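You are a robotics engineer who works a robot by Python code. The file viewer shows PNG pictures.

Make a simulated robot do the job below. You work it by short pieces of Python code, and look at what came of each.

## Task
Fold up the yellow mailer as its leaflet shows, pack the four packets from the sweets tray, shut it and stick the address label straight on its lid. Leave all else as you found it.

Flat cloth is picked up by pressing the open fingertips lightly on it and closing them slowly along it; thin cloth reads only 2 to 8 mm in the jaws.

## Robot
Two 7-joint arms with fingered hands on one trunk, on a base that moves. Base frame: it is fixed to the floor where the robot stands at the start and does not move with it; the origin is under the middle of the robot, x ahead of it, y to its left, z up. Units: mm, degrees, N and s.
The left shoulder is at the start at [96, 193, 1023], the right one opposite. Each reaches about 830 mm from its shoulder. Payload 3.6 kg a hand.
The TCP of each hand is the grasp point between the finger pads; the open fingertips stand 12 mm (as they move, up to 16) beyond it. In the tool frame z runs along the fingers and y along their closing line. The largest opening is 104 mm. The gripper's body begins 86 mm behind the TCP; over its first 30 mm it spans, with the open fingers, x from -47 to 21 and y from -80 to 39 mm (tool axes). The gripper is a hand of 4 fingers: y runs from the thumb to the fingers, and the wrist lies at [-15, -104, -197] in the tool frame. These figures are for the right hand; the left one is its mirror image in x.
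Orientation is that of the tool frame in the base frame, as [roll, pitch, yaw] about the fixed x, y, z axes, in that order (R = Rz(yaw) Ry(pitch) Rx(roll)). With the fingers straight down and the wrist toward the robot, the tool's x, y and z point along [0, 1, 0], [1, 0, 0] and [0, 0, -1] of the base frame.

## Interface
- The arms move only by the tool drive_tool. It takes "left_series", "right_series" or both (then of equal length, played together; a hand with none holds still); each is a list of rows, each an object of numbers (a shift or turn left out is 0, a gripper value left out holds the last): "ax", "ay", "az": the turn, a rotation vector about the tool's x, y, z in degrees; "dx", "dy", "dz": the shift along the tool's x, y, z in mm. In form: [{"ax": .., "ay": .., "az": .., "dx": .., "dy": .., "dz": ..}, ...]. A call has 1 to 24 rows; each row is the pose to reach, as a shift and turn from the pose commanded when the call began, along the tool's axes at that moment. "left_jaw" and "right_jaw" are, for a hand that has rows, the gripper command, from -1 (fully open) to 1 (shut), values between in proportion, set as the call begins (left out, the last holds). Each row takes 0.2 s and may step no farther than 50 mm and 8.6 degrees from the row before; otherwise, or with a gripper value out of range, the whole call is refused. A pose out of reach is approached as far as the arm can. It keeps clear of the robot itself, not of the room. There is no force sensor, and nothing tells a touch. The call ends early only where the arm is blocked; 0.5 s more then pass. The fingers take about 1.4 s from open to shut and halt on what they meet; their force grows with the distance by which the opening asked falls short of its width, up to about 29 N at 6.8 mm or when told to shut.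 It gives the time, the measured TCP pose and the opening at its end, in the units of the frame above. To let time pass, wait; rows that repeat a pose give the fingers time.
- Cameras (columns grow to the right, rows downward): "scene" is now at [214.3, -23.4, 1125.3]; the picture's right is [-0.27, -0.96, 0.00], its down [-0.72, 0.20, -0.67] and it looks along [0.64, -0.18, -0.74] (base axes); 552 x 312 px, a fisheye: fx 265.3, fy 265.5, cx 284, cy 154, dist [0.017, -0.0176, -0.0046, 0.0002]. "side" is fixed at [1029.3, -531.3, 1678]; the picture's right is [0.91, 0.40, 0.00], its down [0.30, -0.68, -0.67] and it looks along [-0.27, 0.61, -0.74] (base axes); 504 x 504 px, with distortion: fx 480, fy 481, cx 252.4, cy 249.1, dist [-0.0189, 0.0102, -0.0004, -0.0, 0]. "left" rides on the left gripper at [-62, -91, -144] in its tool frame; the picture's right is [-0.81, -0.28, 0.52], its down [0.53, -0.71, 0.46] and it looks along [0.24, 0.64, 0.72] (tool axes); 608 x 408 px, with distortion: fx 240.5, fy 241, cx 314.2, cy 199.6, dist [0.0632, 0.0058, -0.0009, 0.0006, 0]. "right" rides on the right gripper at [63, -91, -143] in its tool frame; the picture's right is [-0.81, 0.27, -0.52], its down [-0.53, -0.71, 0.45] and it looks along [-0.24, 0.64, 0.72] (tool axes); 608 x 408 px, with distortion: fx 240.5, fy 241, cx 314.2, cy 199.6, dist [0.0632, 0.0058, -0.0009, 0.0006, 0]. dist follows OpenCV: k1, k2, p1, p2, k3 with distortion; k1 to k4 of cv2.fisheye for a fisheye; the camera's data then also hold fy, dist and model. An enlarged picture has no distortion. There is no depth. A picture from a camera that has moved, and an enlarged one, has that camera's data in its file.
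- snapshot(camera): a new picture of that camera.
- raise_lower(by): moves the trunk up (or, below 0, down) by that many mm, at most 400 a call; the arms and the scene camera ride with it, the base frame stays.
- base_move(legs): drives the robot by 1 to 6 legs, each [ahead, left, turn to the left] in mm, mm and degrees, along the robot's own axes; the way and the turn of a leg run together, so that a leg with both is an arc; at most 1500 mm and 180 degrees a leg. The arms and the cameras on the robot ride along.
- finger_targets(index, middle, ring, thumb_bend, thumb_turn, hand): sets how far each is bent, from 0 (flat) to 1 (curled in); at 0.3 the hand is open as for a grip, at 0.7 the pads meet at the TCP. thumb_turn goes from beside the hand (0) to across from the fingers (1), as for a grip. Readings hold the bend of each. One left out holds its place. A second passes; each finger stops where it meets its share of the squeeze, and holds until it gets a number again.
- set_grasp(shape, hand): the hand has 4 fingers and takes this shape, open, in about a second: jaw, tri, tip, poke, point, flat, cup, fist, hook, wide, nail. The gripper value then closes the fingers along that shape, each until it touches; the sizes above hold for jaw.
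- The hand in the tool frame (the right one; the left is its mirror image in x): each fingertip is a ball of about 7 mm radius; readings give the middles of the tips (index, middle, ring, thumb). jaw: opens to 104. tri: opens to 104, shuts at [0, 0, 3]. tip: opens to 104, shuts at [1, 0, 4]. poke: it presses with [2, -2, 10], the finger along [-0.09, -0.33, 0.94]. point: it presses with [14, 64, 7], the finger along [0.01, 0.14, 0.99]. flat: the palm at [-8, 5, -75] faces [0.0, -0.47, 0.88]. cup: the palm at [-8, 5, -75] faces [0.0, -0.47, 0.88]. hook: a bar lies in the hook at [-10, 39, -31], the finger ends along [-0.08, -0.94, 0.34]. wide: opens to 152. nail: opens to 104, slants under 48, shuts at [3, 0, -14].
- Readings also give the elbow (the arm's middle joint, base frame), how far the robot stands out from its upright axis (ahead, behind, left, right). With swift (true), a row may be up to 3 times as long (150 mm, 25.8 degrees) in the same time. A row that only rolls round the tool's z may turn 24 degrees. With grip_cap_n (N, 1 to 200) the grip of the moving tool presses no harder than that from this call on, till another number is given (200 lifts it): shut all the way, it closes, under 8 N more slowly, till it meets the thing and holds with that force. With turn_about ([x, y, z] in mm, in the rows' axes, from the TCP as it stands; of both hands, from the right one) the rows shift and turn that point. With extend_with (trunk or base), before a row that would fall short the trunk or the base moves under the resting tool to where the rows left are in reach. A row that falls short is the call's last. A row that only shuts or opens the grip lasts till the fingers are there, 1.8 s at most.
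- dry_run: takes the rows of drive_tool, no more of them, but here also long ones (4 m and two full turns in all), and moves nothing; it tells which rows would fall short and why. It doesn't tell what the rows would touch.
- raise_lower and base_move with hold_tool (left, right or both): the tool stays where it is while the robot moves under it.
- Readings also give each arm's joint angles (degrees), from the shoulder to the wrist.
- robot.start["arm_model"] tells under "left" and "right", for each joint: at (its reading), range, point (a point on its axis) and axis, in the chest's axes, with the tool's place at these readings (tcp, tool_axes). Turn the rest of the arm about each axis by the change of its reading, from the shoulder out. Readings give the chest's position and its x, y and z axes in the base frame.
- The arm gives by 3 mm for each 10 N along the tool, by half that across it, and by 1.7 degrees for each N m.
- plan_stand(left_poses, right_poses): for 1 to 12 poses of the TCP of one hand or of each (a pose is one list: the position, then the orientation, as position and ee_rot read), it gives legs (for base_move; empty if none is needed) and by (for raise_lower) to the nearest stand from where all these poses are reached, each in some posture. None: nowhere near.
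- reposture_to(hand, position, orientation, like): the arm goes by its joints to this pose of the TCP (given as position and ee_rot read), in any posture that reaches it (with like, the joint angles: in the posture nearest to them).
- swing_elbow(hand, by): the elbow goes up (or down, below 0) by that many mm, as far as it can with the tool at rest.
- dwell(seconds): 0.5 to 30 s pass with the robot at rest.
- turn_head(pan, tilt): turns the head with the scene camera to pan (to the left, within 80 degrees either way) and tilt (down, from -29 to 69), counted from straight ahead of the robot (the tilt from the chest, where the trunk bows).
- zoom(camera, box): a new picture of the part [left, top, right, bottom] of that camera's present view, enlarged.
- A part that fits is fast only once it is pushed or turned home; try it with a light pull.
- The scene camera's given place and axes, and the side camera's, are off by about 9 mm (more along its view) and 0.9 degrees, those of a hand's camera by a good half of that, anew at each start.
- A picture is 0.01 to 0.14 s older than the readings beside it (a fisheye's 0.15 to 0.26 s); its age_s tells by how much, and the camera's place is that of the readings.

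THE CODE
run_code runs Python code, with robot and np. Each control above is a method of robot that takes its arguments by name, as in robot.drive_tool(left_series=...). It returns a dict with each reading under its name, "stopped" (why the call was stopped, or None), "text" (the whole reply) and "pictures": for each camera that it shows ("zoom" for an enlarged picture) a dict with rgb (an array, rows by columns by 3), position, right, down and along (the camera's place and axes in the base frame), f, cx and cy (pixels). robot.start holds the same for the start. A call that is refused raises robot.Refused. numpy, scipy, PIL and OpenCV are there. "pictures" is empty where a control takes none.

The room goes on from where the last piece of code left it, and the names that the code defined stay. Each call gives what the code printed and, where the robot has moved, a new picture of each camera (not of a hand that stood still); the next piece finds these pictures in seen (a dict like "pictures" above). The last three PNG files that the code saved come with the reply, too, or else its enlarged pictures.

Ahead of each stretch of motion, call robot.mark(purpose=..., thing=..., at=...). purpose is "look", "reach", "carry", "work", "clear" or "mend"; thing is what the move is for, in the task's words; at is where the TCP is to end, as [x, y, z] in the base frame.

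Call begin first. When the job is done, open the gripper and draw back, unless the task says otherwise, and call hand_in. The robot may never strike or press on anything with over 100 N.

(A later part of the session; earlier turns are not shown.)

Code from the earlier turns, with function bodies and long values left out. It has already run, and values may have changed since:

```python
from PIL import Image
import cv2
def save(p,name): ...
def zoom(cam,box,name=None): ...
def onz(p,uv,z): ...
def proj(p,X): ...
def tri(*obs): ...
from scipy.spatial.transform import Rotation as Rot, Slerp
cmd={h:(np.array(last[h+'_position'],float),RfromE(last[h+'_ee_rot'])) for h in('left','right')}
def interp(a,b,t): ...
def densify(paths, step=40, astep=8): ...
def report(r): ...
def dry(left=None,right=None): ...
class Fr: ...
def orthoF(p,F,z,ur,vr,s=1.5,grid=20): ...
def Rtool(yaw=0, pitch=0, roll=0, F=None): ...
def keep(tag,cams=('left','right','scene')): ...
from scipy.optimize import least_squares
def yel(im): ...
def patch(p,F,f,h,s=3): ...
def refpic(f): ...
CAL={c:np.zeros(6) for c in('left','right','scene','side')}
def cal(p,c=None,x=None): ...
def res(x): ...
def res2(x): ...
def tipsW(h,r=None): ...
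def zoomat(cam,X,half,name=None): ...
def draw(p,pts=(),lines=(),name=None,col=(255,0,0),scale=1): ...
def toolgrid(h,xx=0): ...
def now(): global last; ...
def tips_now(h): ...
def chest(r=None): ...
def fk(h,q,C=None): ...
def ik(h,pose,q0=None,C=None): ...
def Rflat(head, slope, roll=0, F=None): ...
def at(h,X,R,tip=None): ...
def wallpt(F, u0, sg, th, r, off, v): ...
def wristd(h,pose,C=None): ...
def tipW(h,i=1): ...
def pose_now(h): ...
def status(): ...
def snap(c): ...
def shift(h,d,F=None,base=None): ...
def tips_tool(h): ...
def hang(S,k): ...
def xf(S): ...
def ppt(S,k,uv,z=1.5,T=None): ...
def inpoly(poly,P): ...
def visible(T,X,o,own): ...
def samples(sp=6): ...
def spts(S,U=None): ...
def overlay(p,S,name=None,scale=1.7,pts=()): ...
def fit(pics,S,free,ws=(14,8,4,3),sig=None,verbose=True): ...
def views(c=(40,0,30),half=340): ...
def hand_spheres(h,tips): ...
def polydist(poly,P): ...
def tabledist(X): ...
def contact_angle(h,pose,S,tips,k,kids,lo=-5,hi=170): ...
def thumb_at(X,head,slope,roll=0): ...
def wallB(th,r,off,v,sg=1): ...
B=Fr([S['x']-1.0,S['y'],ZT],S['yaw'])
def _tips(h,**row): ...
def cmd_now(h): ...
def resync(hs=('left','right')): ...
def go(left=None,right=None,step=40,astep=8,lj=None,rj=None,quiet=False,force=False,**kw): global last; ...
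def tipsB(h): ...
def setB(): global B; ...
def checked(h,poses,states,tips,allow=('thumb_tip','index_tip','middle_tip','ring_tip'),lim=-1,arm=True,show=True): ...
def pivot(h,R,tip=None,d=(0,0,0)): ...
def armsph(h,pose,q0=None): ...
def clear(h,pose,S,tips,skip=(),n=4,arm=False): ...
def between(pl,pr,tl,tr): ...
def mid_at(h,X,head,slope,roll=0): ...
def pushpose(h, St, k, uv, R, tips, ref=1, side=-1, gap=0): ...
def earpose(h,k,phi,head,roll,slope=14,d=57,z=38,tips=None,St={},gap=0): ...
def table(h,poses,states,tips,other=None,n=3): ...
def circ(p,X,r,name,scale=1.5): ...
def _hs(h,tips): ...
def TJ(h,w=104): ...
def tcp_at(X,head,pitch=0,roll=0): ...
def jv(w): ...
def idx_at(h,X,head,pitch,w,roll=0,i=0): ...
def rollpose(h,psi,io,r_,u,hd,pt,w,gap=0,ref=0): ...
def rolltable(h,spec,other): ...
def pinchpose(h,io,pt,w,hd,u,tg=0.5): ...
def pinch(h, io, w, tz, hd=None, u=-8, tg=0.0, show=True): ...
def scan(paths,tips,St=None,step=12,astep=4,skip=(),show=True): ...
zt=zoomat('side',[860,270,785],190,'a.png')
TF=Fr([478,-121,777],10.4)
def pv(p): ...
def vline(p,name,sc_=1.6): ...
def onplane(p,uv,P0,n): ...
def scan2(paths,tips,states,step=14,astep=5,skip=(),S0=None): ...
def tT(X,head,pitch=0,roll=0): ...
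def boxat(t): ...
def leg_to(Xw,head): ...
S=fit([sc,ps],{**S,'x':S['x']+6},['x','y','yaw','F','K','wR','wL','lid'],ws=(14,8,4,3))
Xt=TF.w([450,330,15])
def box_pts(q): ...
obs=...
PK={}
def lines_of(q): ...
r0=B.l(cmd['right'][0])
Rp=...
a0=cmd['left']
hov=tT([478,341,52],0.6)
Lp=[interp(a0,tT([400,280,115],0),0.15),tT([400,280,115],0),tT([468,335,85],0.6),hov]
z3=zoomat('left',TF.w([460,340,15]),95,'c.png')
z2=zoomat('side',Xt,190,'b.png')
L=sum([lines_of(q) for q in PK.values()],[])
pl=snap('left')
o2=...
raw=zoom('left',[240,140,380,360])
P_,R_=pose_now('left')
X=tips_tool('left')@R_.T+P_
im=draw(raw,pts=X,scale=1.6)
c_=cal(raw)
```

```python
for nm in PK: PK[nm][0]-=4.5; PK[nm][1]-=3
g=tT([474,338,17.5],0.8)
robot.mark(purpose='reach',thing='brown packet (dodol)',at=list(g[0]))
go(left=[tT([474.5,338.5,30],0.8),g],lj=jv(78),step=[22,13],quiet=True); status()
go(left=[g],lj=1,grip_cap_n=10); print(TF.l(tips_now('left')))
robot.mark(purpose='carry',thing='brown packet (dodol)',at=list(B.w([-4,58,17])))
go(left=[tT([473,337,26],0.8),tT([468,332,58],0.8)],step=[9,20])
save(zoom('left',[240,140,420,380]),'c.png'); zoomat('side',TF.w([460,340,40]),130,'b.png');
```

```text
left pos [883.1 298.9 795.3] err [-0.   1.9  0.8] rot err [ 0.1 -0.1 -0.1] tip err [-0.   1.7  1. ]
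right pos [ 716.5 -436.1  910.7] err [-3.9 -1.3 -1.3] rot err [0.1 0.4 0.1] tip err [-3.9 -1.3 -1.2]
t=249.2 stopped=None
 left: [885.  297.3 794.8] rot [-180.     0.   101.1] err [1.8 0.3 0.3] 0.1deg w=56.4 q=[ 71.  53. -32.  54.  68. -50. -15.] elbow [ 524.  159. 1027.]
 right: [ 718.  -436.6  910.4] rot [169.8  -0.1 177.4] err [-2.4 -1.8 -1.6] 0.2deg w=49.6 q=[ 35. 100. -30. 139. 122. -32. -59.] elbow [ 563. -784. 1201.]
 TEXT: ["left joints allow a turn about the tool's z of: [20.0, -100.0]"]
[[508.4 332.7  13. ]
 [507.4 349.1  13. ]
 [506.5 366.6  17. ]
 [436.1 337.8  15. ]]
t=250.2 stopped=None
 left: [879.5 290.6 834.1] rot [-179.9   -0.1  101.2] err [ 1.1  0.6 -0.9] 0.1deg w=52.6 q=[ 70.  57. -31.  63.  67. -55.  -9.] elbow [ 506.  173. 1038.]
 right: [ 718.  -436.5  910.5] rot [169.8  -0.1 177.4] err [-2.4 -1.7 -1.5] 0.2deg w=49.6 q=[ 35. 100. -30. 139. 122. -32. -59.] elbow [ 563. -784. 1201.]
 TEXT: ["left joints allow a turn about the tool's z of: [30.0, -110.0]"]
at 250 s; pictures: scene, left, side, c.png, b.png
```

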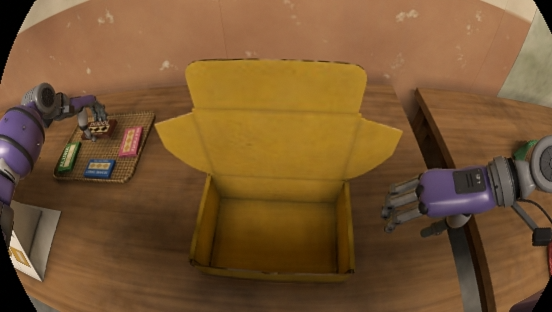

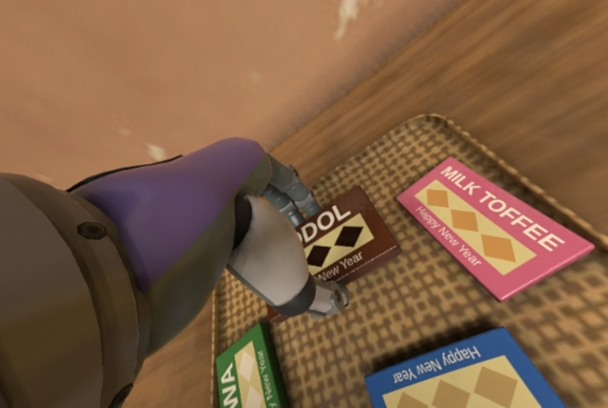

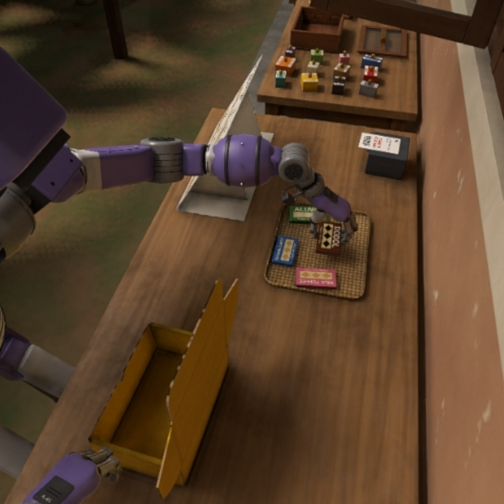

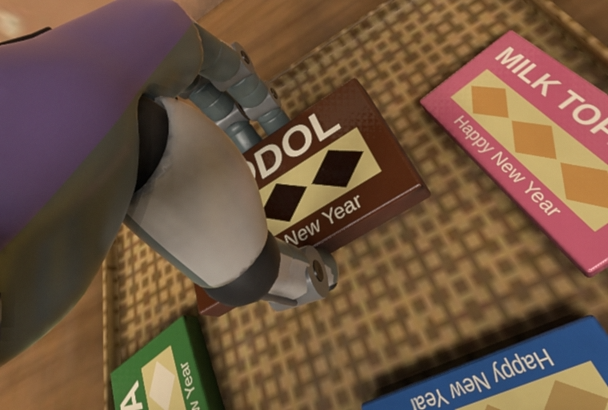

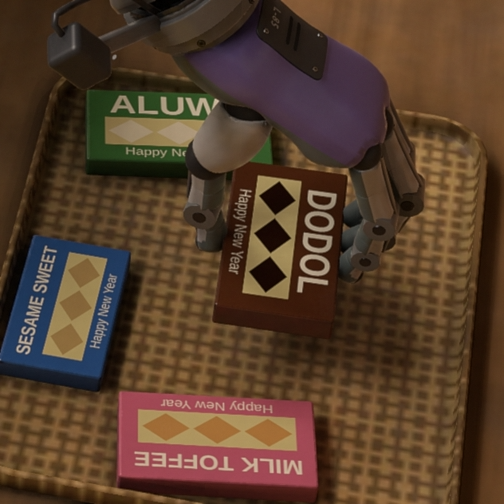

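```python
zh=zoom('left',[240,140,420,380]); zh['cam']='left'; zh=cal(zh); zs_=zoomat('side',TF.w([460,340,40]),130)
P_,R_=pose_now('left'); SO=TF.w([5.5,2,0])-TF.w([0,0,0])
def inhand(ob,L,W,x0=(0,0,0,0,0,0)):
    # top-face corners in the tool frame: (sx*L/2 along x, sy*W/2 along y)
    P_,R_=pose_now('left')
    def pts(x,c): return P_+R_@(x[:3]+Rot.from_rotvec(np.radians(x[3:6])).as_matrix()@np.array([c[0]*L/2,c[1]*W/2,0]))
    so=least_squares(lambda x:np.concatenate([proj(p,pts(x,c)+(SO if p['cam']=='side' else 0))-uv for p,c,uv in ob]),np.array(x0,float),loss='soft_l1'); print(np.round(so.x,1),np.round(so.fun,1)); return so.x
inhand([(zh,(-1,1),(355,78)),(zh,(-1,-1),(422,183)),(zh,(1,-1),(198,313)),(zs_,(-1,1),(331,322)),(zs_,(-1,-1),(213,308)),(zs_,(1,1),(348,177)),(zs_,(1,-1),(236,167))],105.5,58)
print(tips_tool('left'))
def carry(place,h0):
    u,v,z=place
    return [tT([400,255,105],h0*0.7-12),tT([270,110,135],-55),tcp_at([u-10,v+60,132],-83),tcp_at([u-3,v+4,118],-90),tcp_at([u,v,70],-90),tcp_at([u,v,z+12],-90),tcp_at([u,v,z],-90)]
Cp=carry((0,57,16),0)
print(scan2({'left':Cp},{'left':TJ('left',56)},[{}]*7)); dry(Cp);
```

```text
[ 5.3  1.5  0.8 -0.7 -1.5 -0.9] [ 0.1 -0.7  0.8  4.5  3.2  1.   2.3  0.8  1.2 -2.   0.6 -0.   0.3 -4.9]
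[[ -5.6  33.2   4. ]
 [ 10.7  33.3   4. ]
 [ 28.2  32.7   1. ]
 [ -1.2 -35.3   3. ]]
0 l [400. 255. 105.] [(18.0, 'leaflet', 'forearm'), (48.2, 'table', 'middle_tip'), (164.6, 'wL', 'cam'), (232.3, 'lid', 'cam')] 452
1 l [270. 110. 135.] [(29.8, 'wL', 'middle'), (34.5, 'leaflet', 'forearm'), (92.0, 'table', 'middle_tip'), (101.9, 'lid', 'middle')] 334
2 l [219. -32. 132.] [(8.0, 'wL', 'ring'), (30.9, 'pL', 'middle_tip'), (31.0, 'sL', 'middle_tip'), (31.3, 'iL', 'middle_tip')] 292
3 l [223. -88. 118.] [(23.2, 'iL', 'thumb_tip'), (23.2, 'pL', 'thumb_tip'), (24.5, 'sL', 'thumb_tip'), (34.6, 'eFL', 'thumb_tip')] 307
4 l [226. -92.  70.] [(15.4, 'iL', 'thumb_tip'), (15.4, 'pL', 'thumb_tip'), (16.9, 'eFL', 'thumb_tip'), (20.4, 'eKL', 'thumb_tip')] 324
5 l [226. -92.  28.] [(10.0, 'base', 'middle_tip'), (13.0, 'table', 'middle_tip'), (13.5, 'eFL', 'thumb'), (13.9, 'iL', 'thumb')] 341
6 l [226. -92.  16.] [(-2.0, 'base', 'middle_tip'), (1.0, 'table', 'middle_tip'), (12.9, 'eFL', 'thumb'), (13.5, 'iL', 'thumb')] 347
{'left': -2.0}
every row is in reach
left fingertips at the last pose, as now bent (base frame): [[715.0, -205.0, 789.0], [732.0, -202.0, 789.0], [749.0, -200.0, 792.0], [711.0, -137.0, 790.0]]
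at 250 s; pictures: scene, side, 797_zoom.png, 799_zoom.png
```

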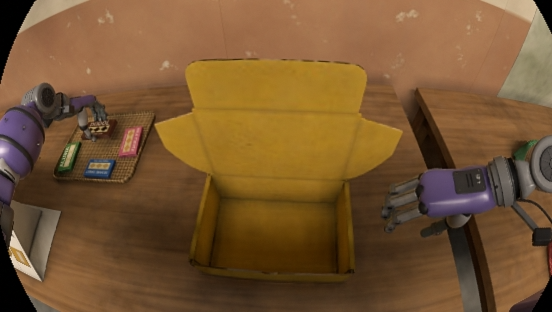

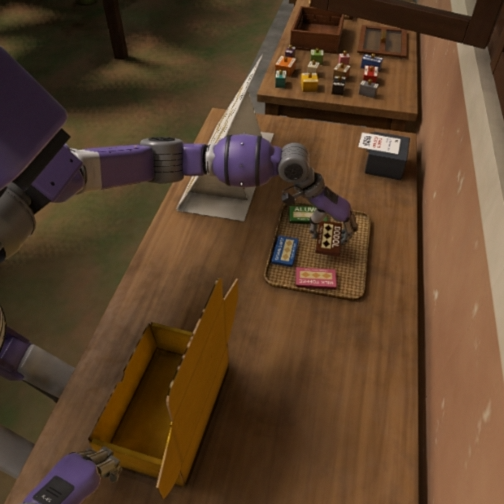

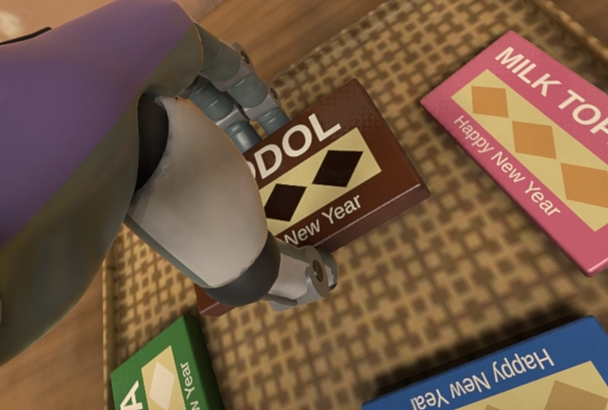

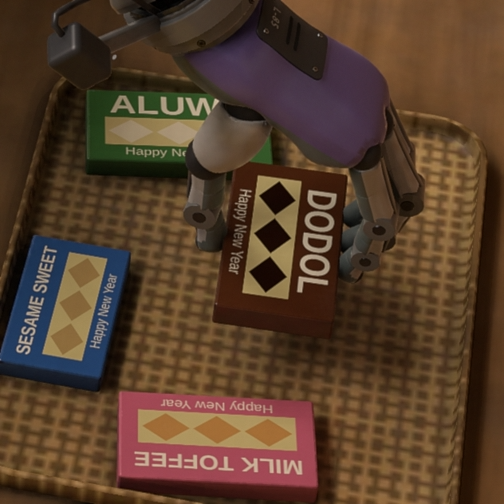

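```python
def carry(place,h0,via0=(385,255,105)):
    u,v,z=place
    return [tT(via0,h0),tT([245,140,128],-90+(h0+90)*0.42),tcp_at([u-16,125,124],-86),tcp_at([u-3,v+4,116],-90),tcp_at([u,v,70],-90),tcp_at([u,v,z+12],-90),tcp_at([u,v,z],-90)]
Cp=carry((-4,57,17),-12)
w=scan2({'left':Cp[:5]},{'left':TJ('left',56)},[{}]*5); assert w['left']>10
go(left=Cp,step=[32,40,40,32,28,24,8]); status()
sc=zoomat('scene',B.w([0,0,40]),170,'a.png'); save(zoom('left',[240,140,420,380]),'c.png')
```

```text
0 l [385. 255. 105.] [(14.6, 'leaflet', 'forearm'), (48.2, 'table', 'middle_tip'), (167.3, 'wL', 'cam'), (234.0, 'lid', 'cam')] 440
1 l [245. 140. 128.] [(37.4, 'leaflet', 'forearm'), (66.3, 'wL', 'middle'), (91.7, 'table', 'middle_tip'), (127.3, 'pL', 'index_tip')] 337
2 l [209. -23. 124.] [(22.8, 'iL', 'middle_tip'), (22.8, 'pL', 'middle_tip'), (23.5, 'sL', 'middle_tip'), (31.4, 'eFL', 'index_tip')] 291
3 l [219. -88. 116.] [(19.4, 'pL', 'thumb_tip'), (19.5, 'iL', 'thumb_tip'), (19.6, 'sL', 'thumb_tip'), (28.6, 'eFL', 'thumb_tip')] 304
4 l [222. -92.  70.] [(15.3, 'iL', 'thumb_tip'), (15.3, 'pL', 'thumb_tip'), (15.9, 'eFL', 'thumb_tip'), (21.6, 'eKL', 'thumb_tip')] 320
t=255.3 stopped=None
 left: [ 714.1 -170.8  795.5] rot [179.8   0.1   7.4] err [1.4 0.9 1.5] 0.2deg w=52.1 q=[ 54.  46. -48. 120.  73. -70. -40.] elbow [496. 121. 964.]
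 right: [ 718.  -436.4  910.6] rot [169.8  -0.1 177.4] err [-2.4 -1.6 -1.4] 0.2deg w=49.6 q=[ 34.  98. -29. 138. 120. -32. -58.] elbow [ 566. -785. 1202.]
 TEXT: ["left joints allow a turn about the tool's z of: [190.0, -150.0]"]
left pos [ 716.3 -169.8  793.7] err [ 3.6  1.9 -0.3] rot err [-0.2  0.   0.2] tip err [3.9 2.1 0.2]
right pos [ 716.6 -435.9  910.7] err [-3.8 -1.1 -1.3] rot err [0.1 0.4 0.1] tip err [-3.8 -1.1 -1.2]
at 255 s; pictures: scene, left, side, a.png, c.png
```

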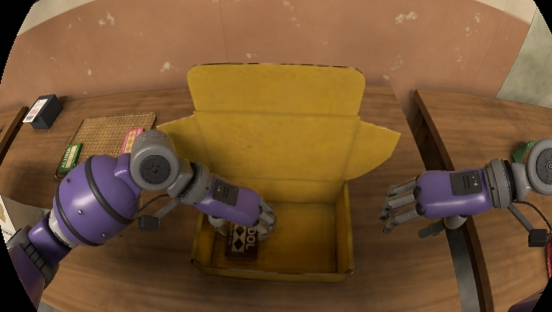

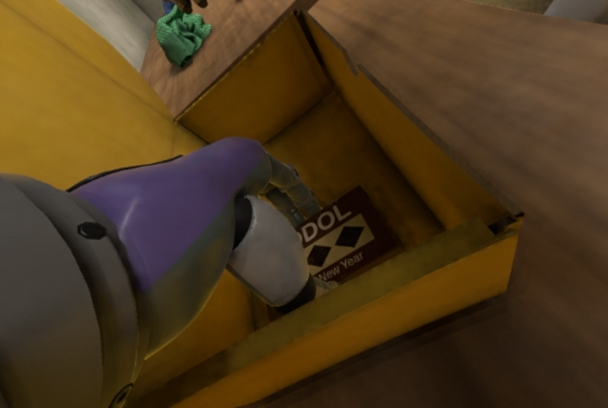

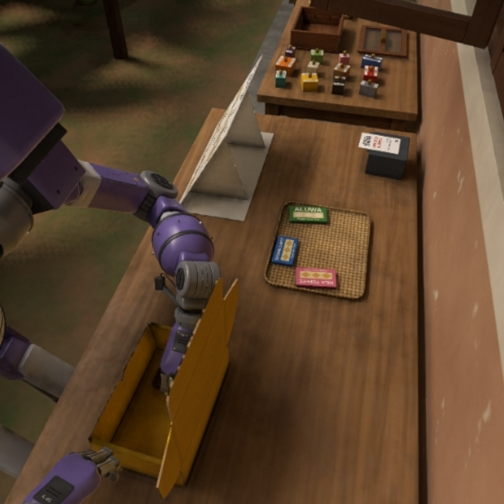

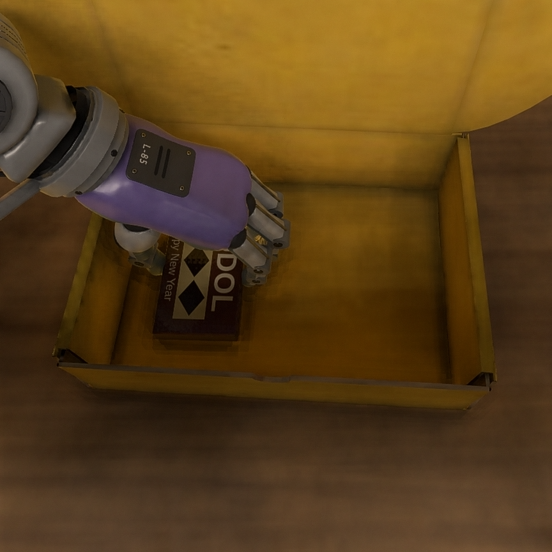

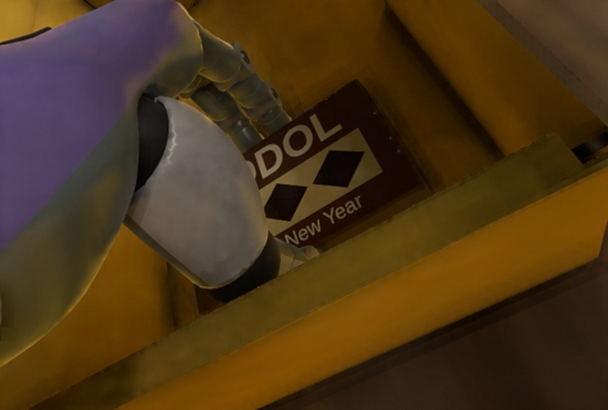

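```python
sc,ps=views((20,0,120),300); S2=fit([sc,ps],S,['x','y','yaw','F','K','wR','wL','lid','tuck'],ws=(14,8,4,3))
robot.mark(purpose='clear',thing='brown packet (dodol)',at=list(B.w([-6,58,110])))
go(left=[cmd['left']],lj=jv(68),quiet=True)
pk=PK['pink']; hov=tT([pk[0],pk[1]-5,56],pk[2])
out=[tcp_at([-5,56,40],-90),tcp_at([-8,58,112],-90),tcp_at([-16,135,124],-80),tT([265,150,120],-45),tT([390,212,95],-5)]
w=scan2({'left':out+[hov]},{'left':TJ('left',68)},[{}]*6)
go(left=out[:2],step=[20,36],quiet=True)
robot.mark(purpose='reach',thing='pink packet (milk toffee)',at=list(hov[0]))
go(left=out[2:],step=42,quiet=True)
last=robot.set_grasp(shape='wide',hand='left')
def wv(w): return float(np.clip(1-2*w/152,-1,1))
go(left=[hov],lj=wv(120),step=28); print(last['left_fingertips'])
```

```text
{'x': 724.0, 'y': -228.8, 'yaw': 7.1, 'F': 87.1, 'K': 88.7, 'wR': -5.9, 'wL': -1.7, 'lid': 1.0, 'tuck': -0.9} med res 0.51 1020
0 l [221. -93.  40.] [(10.2, 'eFL', 'thumb'), (10.8, 'base', 'middle_tip'), (11.5, 'iL', 'thumb'), (12.3, 'pL', 'thumb')] 336
1 l [218. -91. 112.] [(10.0, 'eFL', 'thumb_tip'), (10.8, 'iL', 'thumb_tip'), (10.8, 'pL', 'thumb_tip'), (17.1, 'eKL', 'thumb_tip')] 307
2 l [214. -14. 124.] [(15.5, 'iL', 'thumb_tip'), (15.5, 'pL', 'thumb_tip'), (16.5, 'sL', 'thumb_tip'), (25.7, 'eFL', 'thumb_tip')] 289
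3 l [265. 150. 120.] [(20.6, 'wL', 'ring'), (21.8, 'pL', 'middle_tip'), (21.9, 'sL', 'middle_tip'), (22.1, 'iL', 'middle_tip')] 340
4 l [390. 212.  95.] [(65.5, 'leaflet', 'forearm'), (77.0, 'wL', 'index'), (80.3, 'table', 'middle_tip'), (143.8, 'pL', 'index_tip')] 415
5 l [455. 228.  56.] [(41.3, 'table', 'middle_tip'), (68.7, 'leaflet', 'forearm'), (98.8, 'wL', 'cam'), (170.6, 'lid', 'cam')] 474
t=263.3 stopped=None
 left: [885.5 185.8 833.3] rot [-179.8    0.   109.2] err [1.1 0.5 0.3] 0.2deg w=122.6 q=[ 60.  54. -28.  87.  44. -63.  25.] elbow [ 494.  154. 1014.]
 right: [ 717.7 -436.5  910.5] rot [169.8   0.  177.4] err [-2.7 -1.7 -1.5] 0.2deg w=49.6 q=[ 34.  99. -29. 139. 120. -32. -58.] elbow [ 566. -784. 1200.]
 TEXT: ["left joints allow a turn about the tool's z of: [80.0, -120.0]"]
[[-6.0, 66.7, -2.4], [10.3, 67.5, -0.6], [26.7, 67.6, -5.0], [-0.4, -70.3, -4.0]]
at 263 s; pictures: scene, left, side, 814_zoom.png, 816_zoom.png
```

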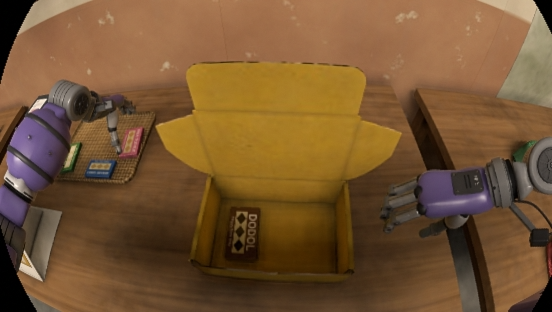

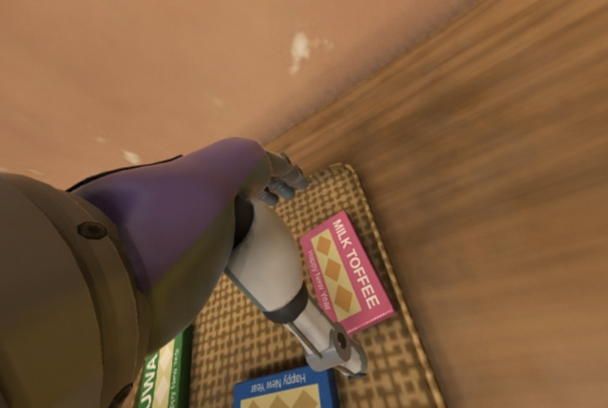

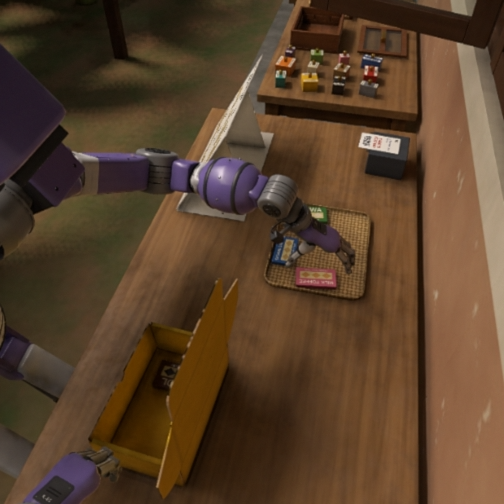

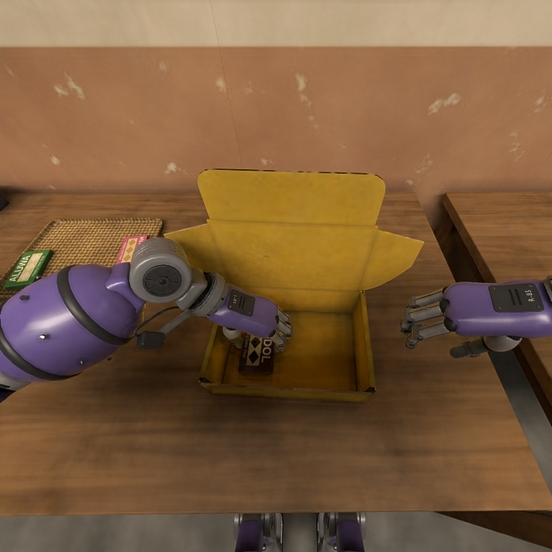

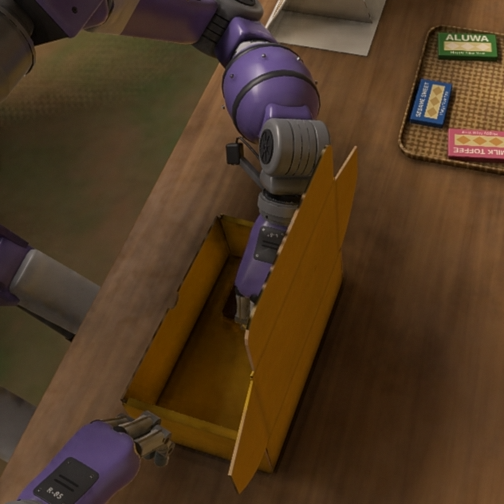

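```python
CAL['left']=np.array([-5.0,-2.3,-0.6,-0.6,0.3,-0.1])
zh=zoom('left',[220,150,480,408]); zh['cam']='left'; zh=cal(zh)
L=sum([lines_of(q)[:1] for q in PK.values()],[]); P_,R_=pose_now('left'); X=tips_tool('left')@R_.T+P_
draw(zh,pts=X,lines=L,name='c.png',col=(0,255,255),scale=1.6); print(TF.l(X))
```

```text
[[523.  231.4  57.2]
 [520.  248.2  56.2]
 [518.8 263.6  60.2]
 [386.  215.7  59.7]]
at 263 s; pictures: scene, side, c.png
```

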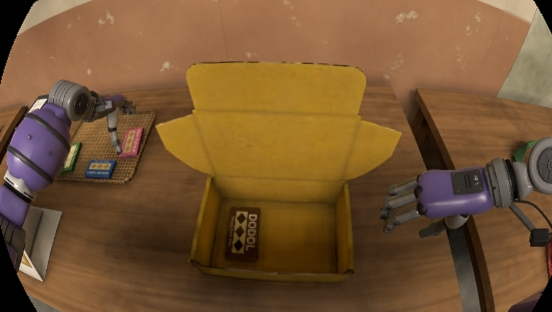

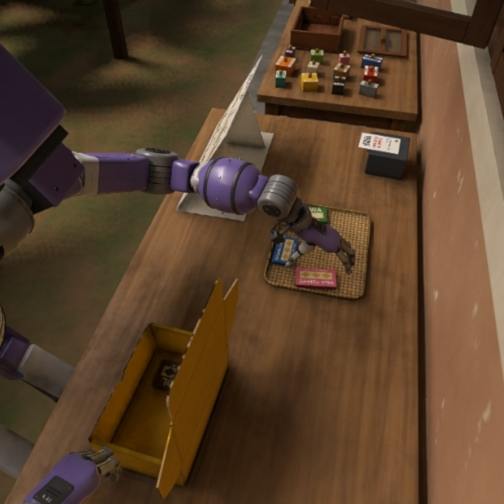

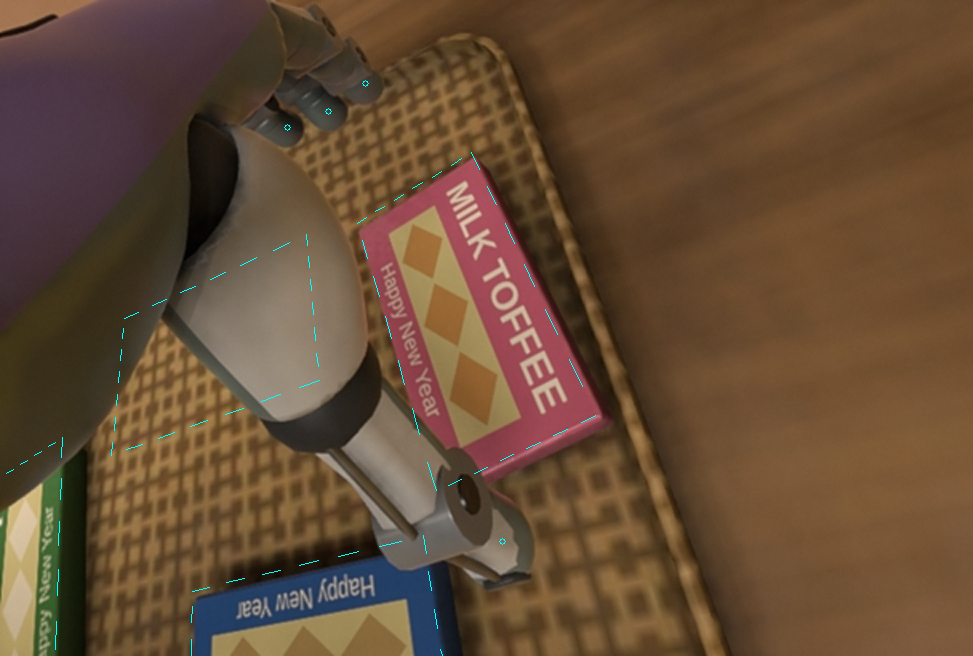

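```python
g=tT([pk[0]-0.5,pk[1]-5,17],pk[2])
robot.mark(purpose='reach',thing='pink packet (milk toffee)',at=list(g[0]))
go(left=[(g[0]+[0,0,12],g[1]),g],step=[27,12],quiet=True)
go(left=[g],lj=1,grip_cap_n=10,quiet=True); print(last['left_gripper_width'],last['left_fingertips'])
robot.mark(purpose='carry',thing='pink packet (milk toffee)',at=list(B.w([-4,-40,17])))
go(left=[(g[0]+[0,0,9],g[1]),tT([pk[0]-8,pk[1]-7,58],pk[2]-3)],step=[9,20],quiet=True); print(last['left_gripper_width'],last['left_fingertips'])
zh=zoom('left',[220,150,480,408]); zh['cam']='left'; zh=cal(zh); save(zh,'c.png'); zs_=zoomat('side',TF.w([450,230,40]),130,'b.png');
```

```text
90.5 [[-6.3, 54.3, 3.9], [11.8, 48.4, 3.2], [27.5, 49.3, -0.3], [-0.1, -59.7, 1.3]]
90.0 [[-6.2, 51.6, 4.8], [11.0, 50.3, 3.7], [27.1, 50.0, -0.3], [-1.1, -54.5, 2.4]]
at 268 s; pictures: scene, left, side, c.png, b.png
```

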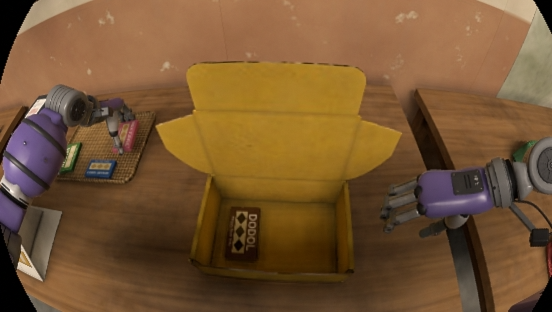

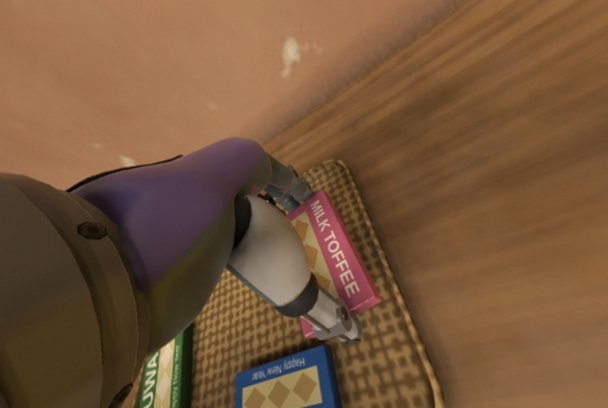

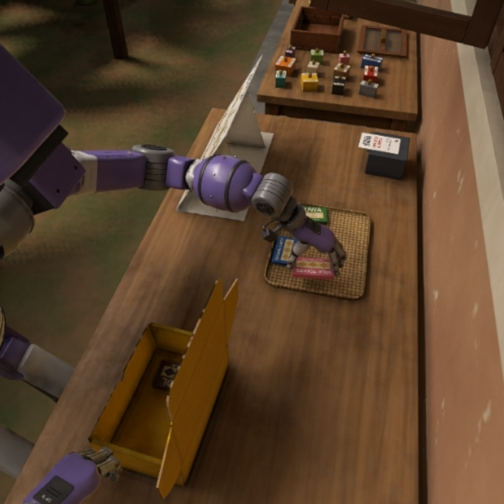

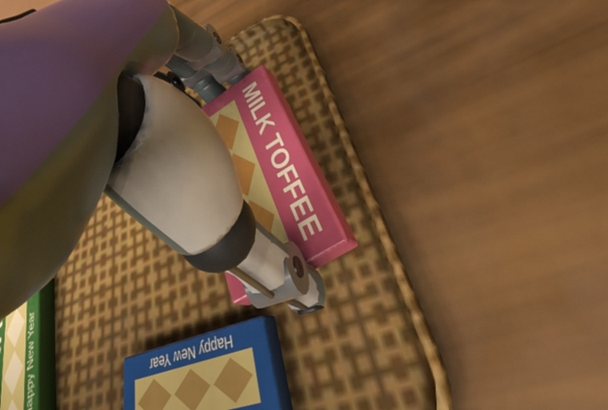

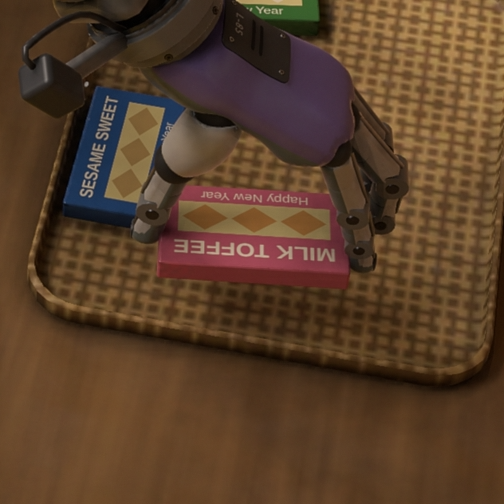

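```python
zh=zoom('left',[220,150,480,408]); zh['cam']='left'; zh=cal(zh); zs_=zoomat('side',TF.w([450,230,40]),130)
xh=inhand([(zh,(-1,1),(262,66)),(zh,(-1,-1),(350,236)),(zh,(1,-1),(232,302)),(zs_,(-1,-1),(157,262)),(zs_,(-1,1),(349,271)),(zs_,(1,-1),(177,187))],52.7,96.5)
print(tips_tool('left'))
```

```text
[ 4.4  0.4  0.6  2.3  1.2 -3.3] [ -0.1  -1.2  -0.5   0.7   0.8   0.7   2.3   0.2   3.3   5.4 -16.8  -5.2]
[[ -5.8  52.6   5. ]
 [ 11.5  50.3   4. ]
 [ 27.   50.7   0. ]
 [ -0.8 -54.3   3. ]]
at 268 s; pictures: scene, side, 841_zoom.png, 843_zoom.png
```

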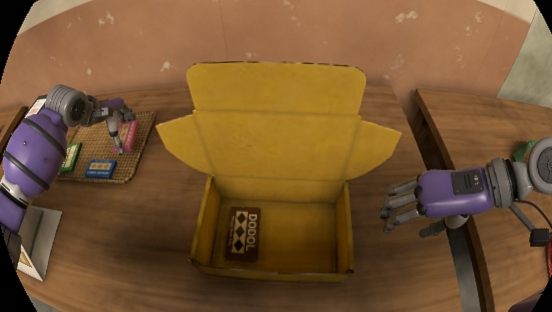

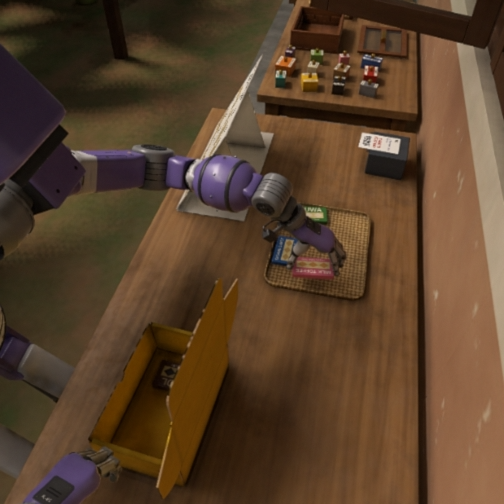

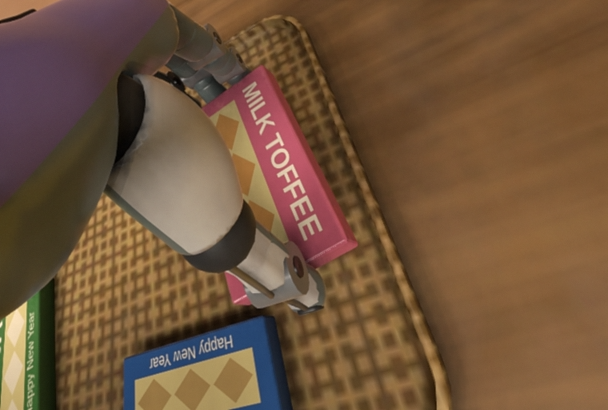

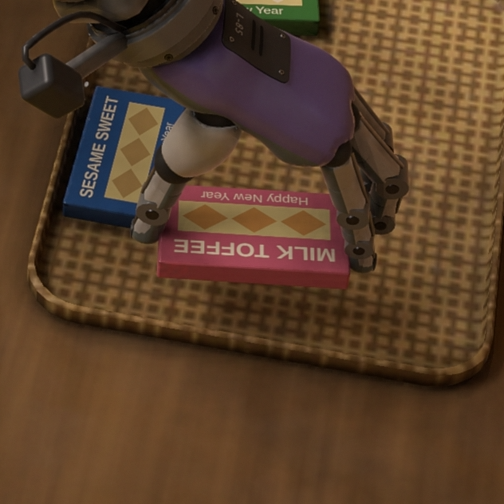

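```python
S.update({k:S2[k] for k in('x','y','yaw')}); setB()
def carry(place,h0,via0,hd=-90):
    u,v,z=place
    return [tT(via0,h0),tT([238,140,128],-90+(h0+90)*0.42),tcp_at([u-16,min(125,v+130),124],-86),tcp_at([u-3,v+4,116],hd),tcp_at([u,v,70],hd),tcp_at([u,v,z+12],hd),tcp_at([u,v,z],hd)]
Cp=carry((-5,-41,17),-8,(375,205,100),hd=-92.5)
w=scan2({'left':Cp[:6]},{'left':TJ('left',92)},[{}]*6); assert w['left']>6
go(left=Cp,step=[32,40,40,36,28,24,8]); print(tipsB('left'))
sc=zoomat('scene',B.w([0,0,40]),170,'a.png'); save(zoom('left',[220,150,480,408]),'c.png')
```

```text
0 l [375. 205. 100.] [(51.1, 'table', 'middle_tip'), (65.0, 'leaflet', 'forearm'), (101.0, 'wL', 'cam'), (173.0, 'lid', 'cam')] 402
1 l [238. 140. 128.] [(63.4, 'wL', 'middle'), (67.0, 'leaflet', 'forearm'), (89.4, 'table', 'middle_tip'), (115.5, 'pL', 'index_tip')] 331
2 l [207. -60. 124.] [(25.8, 'pL', 'middle_tip'), (25.9, 'iL', 'middle_tip'), (26.0, 'sL', 'middle_tip'), (33.6, 'wL', 'ring')] 286
3 l [ 212. -187.  116.] [(24.1, 'iL', 'thumb_tip'), (24.1, 'pL', 'thumb_tip'), (25.1, 'sL', 'thumb_tip'), (27.9, 'tuck', 'wrist')] 324
4 l [ 215. -191.   70.] [(10.1, 'iR', 'middle'), (10.1, 'pR', 'middle'), (16.0, 'eKR', 'middle'), (16.4, 'sR', 'middle')] 341
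5 l [ 215. -191.   29.] [(7.9, 'iR', 'middle'), (8.7, 'pR', 'middle'), (11.7, 'eKR', 'middle'), (13.1, 'base', 'middle_tip')] 358
t=273.7 stopped=None
 left: [ 723.7 -270.6  795.1] rot [-180.    -0.1    4.6] err [-0.4 -0.5  1.1] 0.1deg w=91.6 q=[ 61.  29. -57. 117.  63. -74. -30.] elbow [556.  57. 928.]
 right: [ 717.8 -436.5  910.6] rot [169.8   0.  177.4] err [-2.6 -1.7 -1.4] 0.2deg w=49.6 q=[ 34.  99. -29. 139. 121. -32. -58.] elbow [ 566. -784. 1200.]
 TEXT: ["left joints allow a turn about the tool's z of: [140.0, -130.0]"]
[[-11.7 -91.2  13.4]
 [  5.5 -90.3  14.4]
 [ 21.5 -91.2  18.4]
 [ -0.5  16.3  16. ]]
at 274 s; pictures: scene, left, side, a.png, c.png
```

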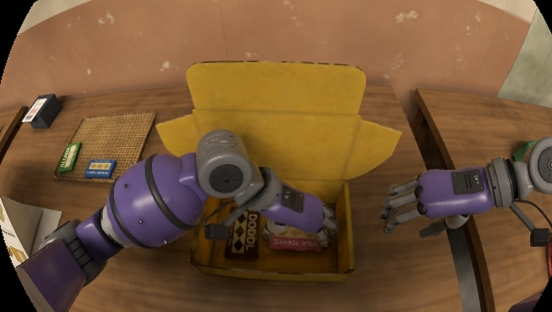

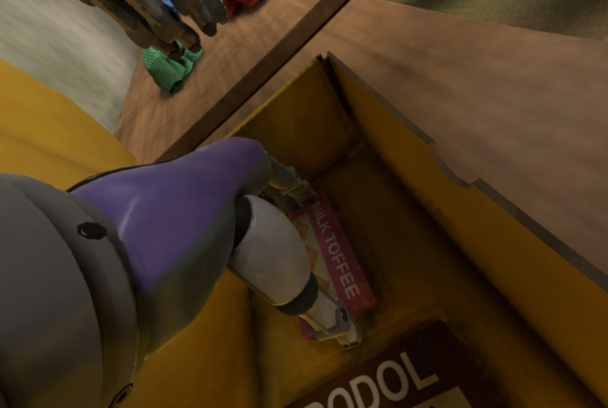

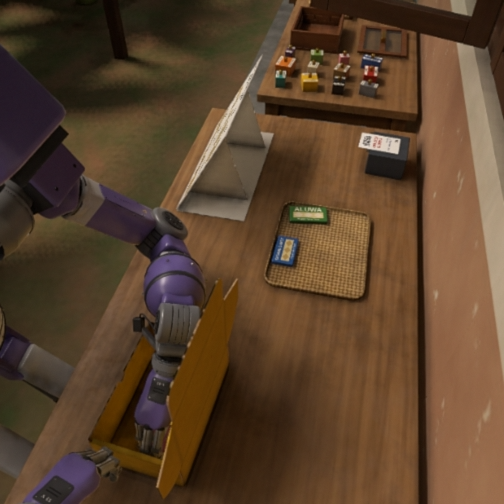

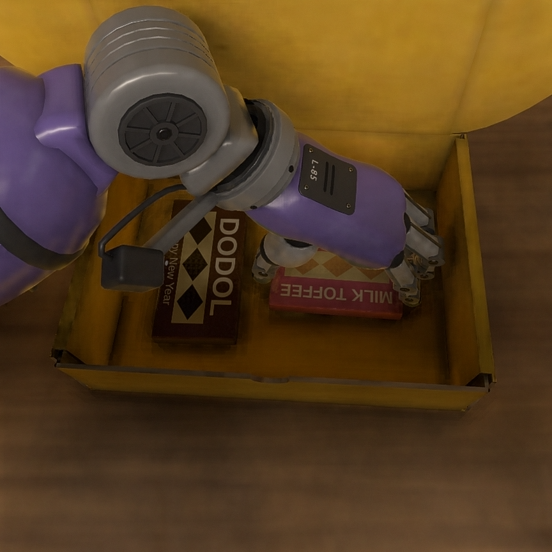

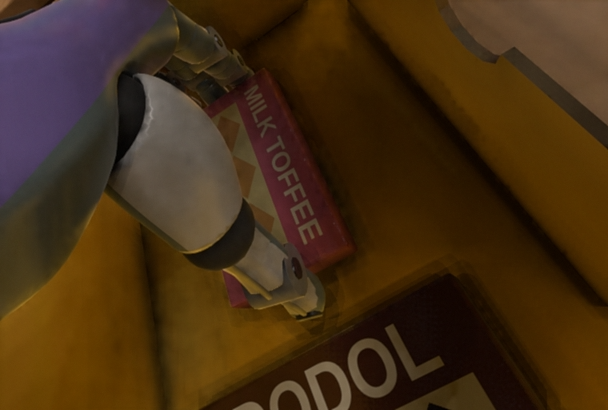

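```python
pk=PK['blue']; hov=tT([pk[0]+7,pk[1],56],90+pk[2])
out=[tcp_at([-5,-39,40],-92),tcp_at([-8,-36,112],-90),tcp_at([-16,110,124],-78),tT([262,150,122],-35),tT([335,245,108],25),tT([368,293,82],72),hov]
w=scan2({'left':out},{'left':TJ('left',104)},[{}]*7); dry(out)
assert w['left']>0
robot.mark(purpose='clear',thing='pink packet (milk toffee)',at=list(out[1][0]))
go(left=[cmd['left']],lj=wv(102),quiet=True)
go(left=out[:2],step=[20,36],quiet=True)
robot.mark(purpose='reach',thing='blue packet (sesame sweet)',at=list(hov[0]))
go(left=out[2:],lj=wv(112),step=45,astep=8.4)
```

```text
0 l [ 215. -189.   40.] [(6.5, 'iR', 'middle'), (9.5, 'pR', 'middle'), (10.2, 'eKR', 'middle'), (12.7, 'eFR', 'middle')] 351
1 l [ 212. -186.  112.] [(8.1, 'iR', 'middle'), (8.3, 'pR', 'middle'), (11.9, 'eKR', 'middle'), (14.7, 'sR', 'middle')] 320
2 l [213. -40. 124.] [(22.5, 'iL', 'thumb_tip'), (22.5, 'pL', 'thumb_tip'), (23.4, 'sL', 'thumb_tip'), (28.3, 'eFL', 'thumb_tip')] 279
3 l [262. 150. 122.] [(12.6, 'wL', 'ring'), (25.2, 'iL', 'middle_tip'), (25.2, 'pL', 'middle_tip'), (25.3, 'sL', 'middle_tip')] 318
4 l [335. 245. 108.] [(81.5, 'wL', 'index'), (82.4, 'table', 'upper'), (115.4, 'leaflet', 'forearm'), (145.3, 'pL', 'index_tip')] 356
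5 l [368. 293.  82.] [(70.5, 'table', 'middle_tip'), (101.7, 'wL', 'cam'), (109.1, 'leaflet', 'forearm'), (163.7, 'lid', 'cam')] 429
6 l [374. 303.  56.] [(44.5, 'table', 'middle_tip'), (89.1, 'wL', 'forearm'), (118.5, 'leaflet', 'upper'), (151.2, 'lid', 'forearm')] 470
left hand would fall short: row 7 (row 7: the arm is stretched; short by 15.0 mm and 170.0 degrees; another posture of the arm reaches the last pose; with extend_with the robot looks for a place from which the rows are in reach)
left fingertips at the last pose, as now bent (base frame): [[788.0, 296.0, 828.0], [772.0, 291.0, 829.0], [756.0, 288.0, 833.0], [802.0, 189.0, 831.0]]
Traceback (most recent call last):
  File "code122", line 9, in <module>
    go(left=out[2:],lj=wv(112),step=45,astep=8.4)
    ~~^^^^^^^^^^^^^^^^^^^^^^^^^^^^^^^^^^^^^^^^^^^
  File "code39", line 17, in go
    if 'every row is in reach' not in t: raise RuntimeError('not moved; rows %d: '%n+t)
                                         ^^^^^^^^^^^^^^^^^^^^^^^^^^^^^^^^^^^^^^^^^^^^^^
RuntimeError: not moved; rows 27: left hand would fall short: row 24 (row 24: the arm is stretched; short by 6.0 mm and 175.0 degrees; another posture of the arm reaches the last pose; with extend_with the robot looks for a place from which the rows are in reach)
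left fingertips at the last pose, as now bent (base frame): [[787.0, 298.0, 828.0], [770.0, 299.0, 829.0], [753.0, 296.0, 833.0], [803.0, 187.0, 831.0]]
at 276 s; pictures: scene, left, side
```

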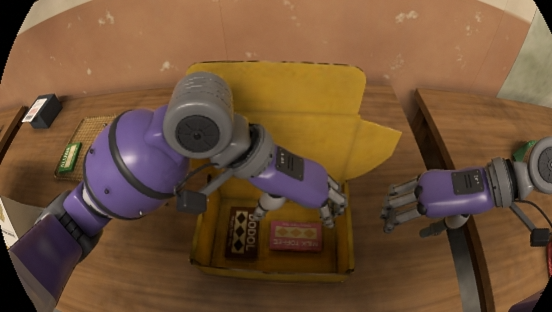

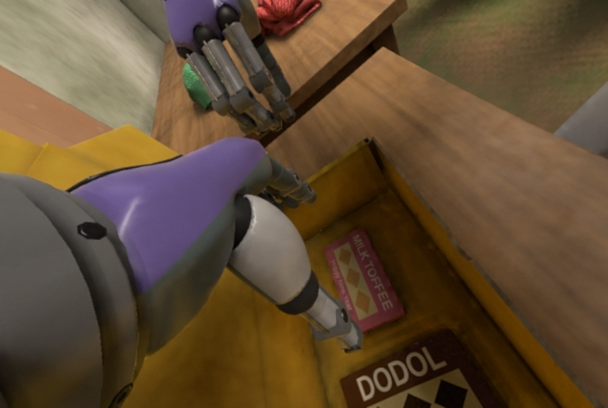

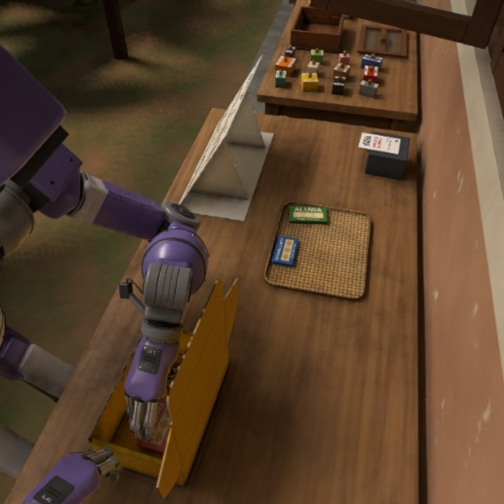

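```python
go(left=[out[2],tT([252,150,122],-35)],lj=wv(112),step=45,astep=8.4,quiet=True)
go(left=out[4:],step=45,astep=8.4)
zh=snap('left')
L=sum([lines_of(PK[k])[:1] for k in('blue','green')],[]); P_,R_=pose_now('left'); X=tips_tool('left')@R_.T+P_
draw(zh,pts=X,lines=L,name='c.png',col=(0,255,255),scale=1.6); print(TF.l(X))
```

```text
t=283.5 stopped=None
 left: [791.5 243.8 832.5] rot [ 179.9    0.1 -169.1] err [ 0.1 -0.6 -0.5] 0.1deg w=109.1 q=[  63.   52.  -32.   89.   22. -107.  100.] elbow [ 508.  150. 1008.]
 right: [ 718.  -436.6  910.5] rot [169.8  -0.1 177.4] err [-2.4 -1.8 -1.5] 0.2deg w=49.6 q=[ 34.  99. -29. 139. 120. -32. -58.] elbow [ 566. -787. 1198.]
 TEXT: ["left joints allow a turn about the tool's z of: [180.0, -80.0]"]
[[380.  361.1  51.9]
 [363.2 364.2  52.9]
 [346.  364.3  56.9]
 [375.8 238.9  54.6]]
at 283 s; pictures: scene, left, side, c.png
```

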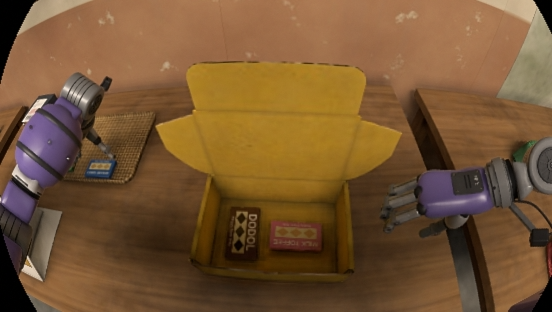

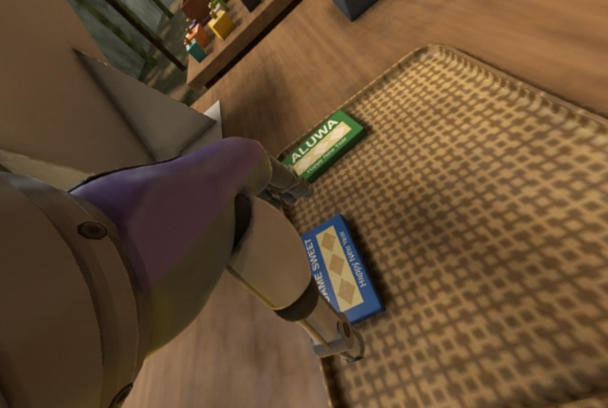

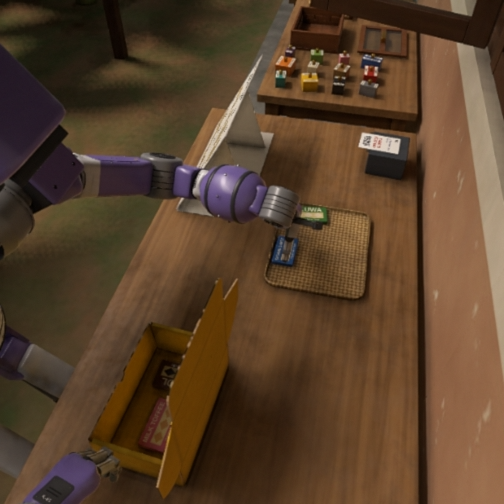

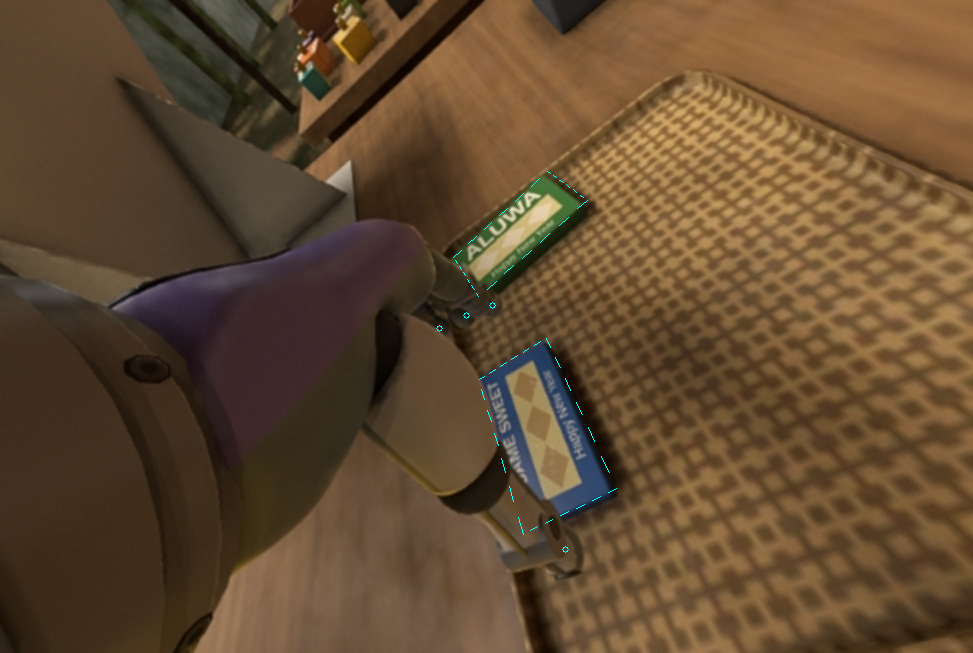

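```python
zg=zoom('left',[260,90,400,200],'a.png'); zg['cam']='left'; zg=cal(zg)
g=tT([pk[0]+7.5,pk[1]-0.5,17],90+pk[2])
robot.mark(purpose='reach',thing='blue packet (sesame sweet)',at=list(g[0]))
go(left=[(g[0]+[0,0,12],g[1]),g],step=[27,12],quiet=True)
go(left=[g],lj=1,grip_cap_n=10,quiet=True); print(last['left_gripper_width'],last['left_fingertips'])
robot.mark(purpose='carry',thing='blue packet (sesame sweet)',at=list(B.w([-4,-40,29])))
go(left=[(g[0]+[0,0,9],g[1]),tT([pk[0]+7,pk[1]-3,58],86)],step=[9,20],quiet=True); print(last['left_gripper_width'],last['left_fingertips'])
zh=zoom('left',[220,150,480,408]); zh['cam']='left'; zh=cal(zh); save(zh,'c.png'); zs_=zoomat('scene',TF.w([380,330,40]),130,'b.png');
```

```text
91.8 [[-5.9, 54.4, 4.4], [11.0, 47.4, 3.1], [27.6, 47.2, 0.1], [0.2, -57.2, 2.1]]
90.6 [[-6.1, 48.4, 5.2], [11.0, 47.4, 4.4], [28.2, 48.0, 0.1], [-1.2, -52.6, 3.3]]
at 287 s; pictures: scene, left, side, a.png, c.png, b.png
```

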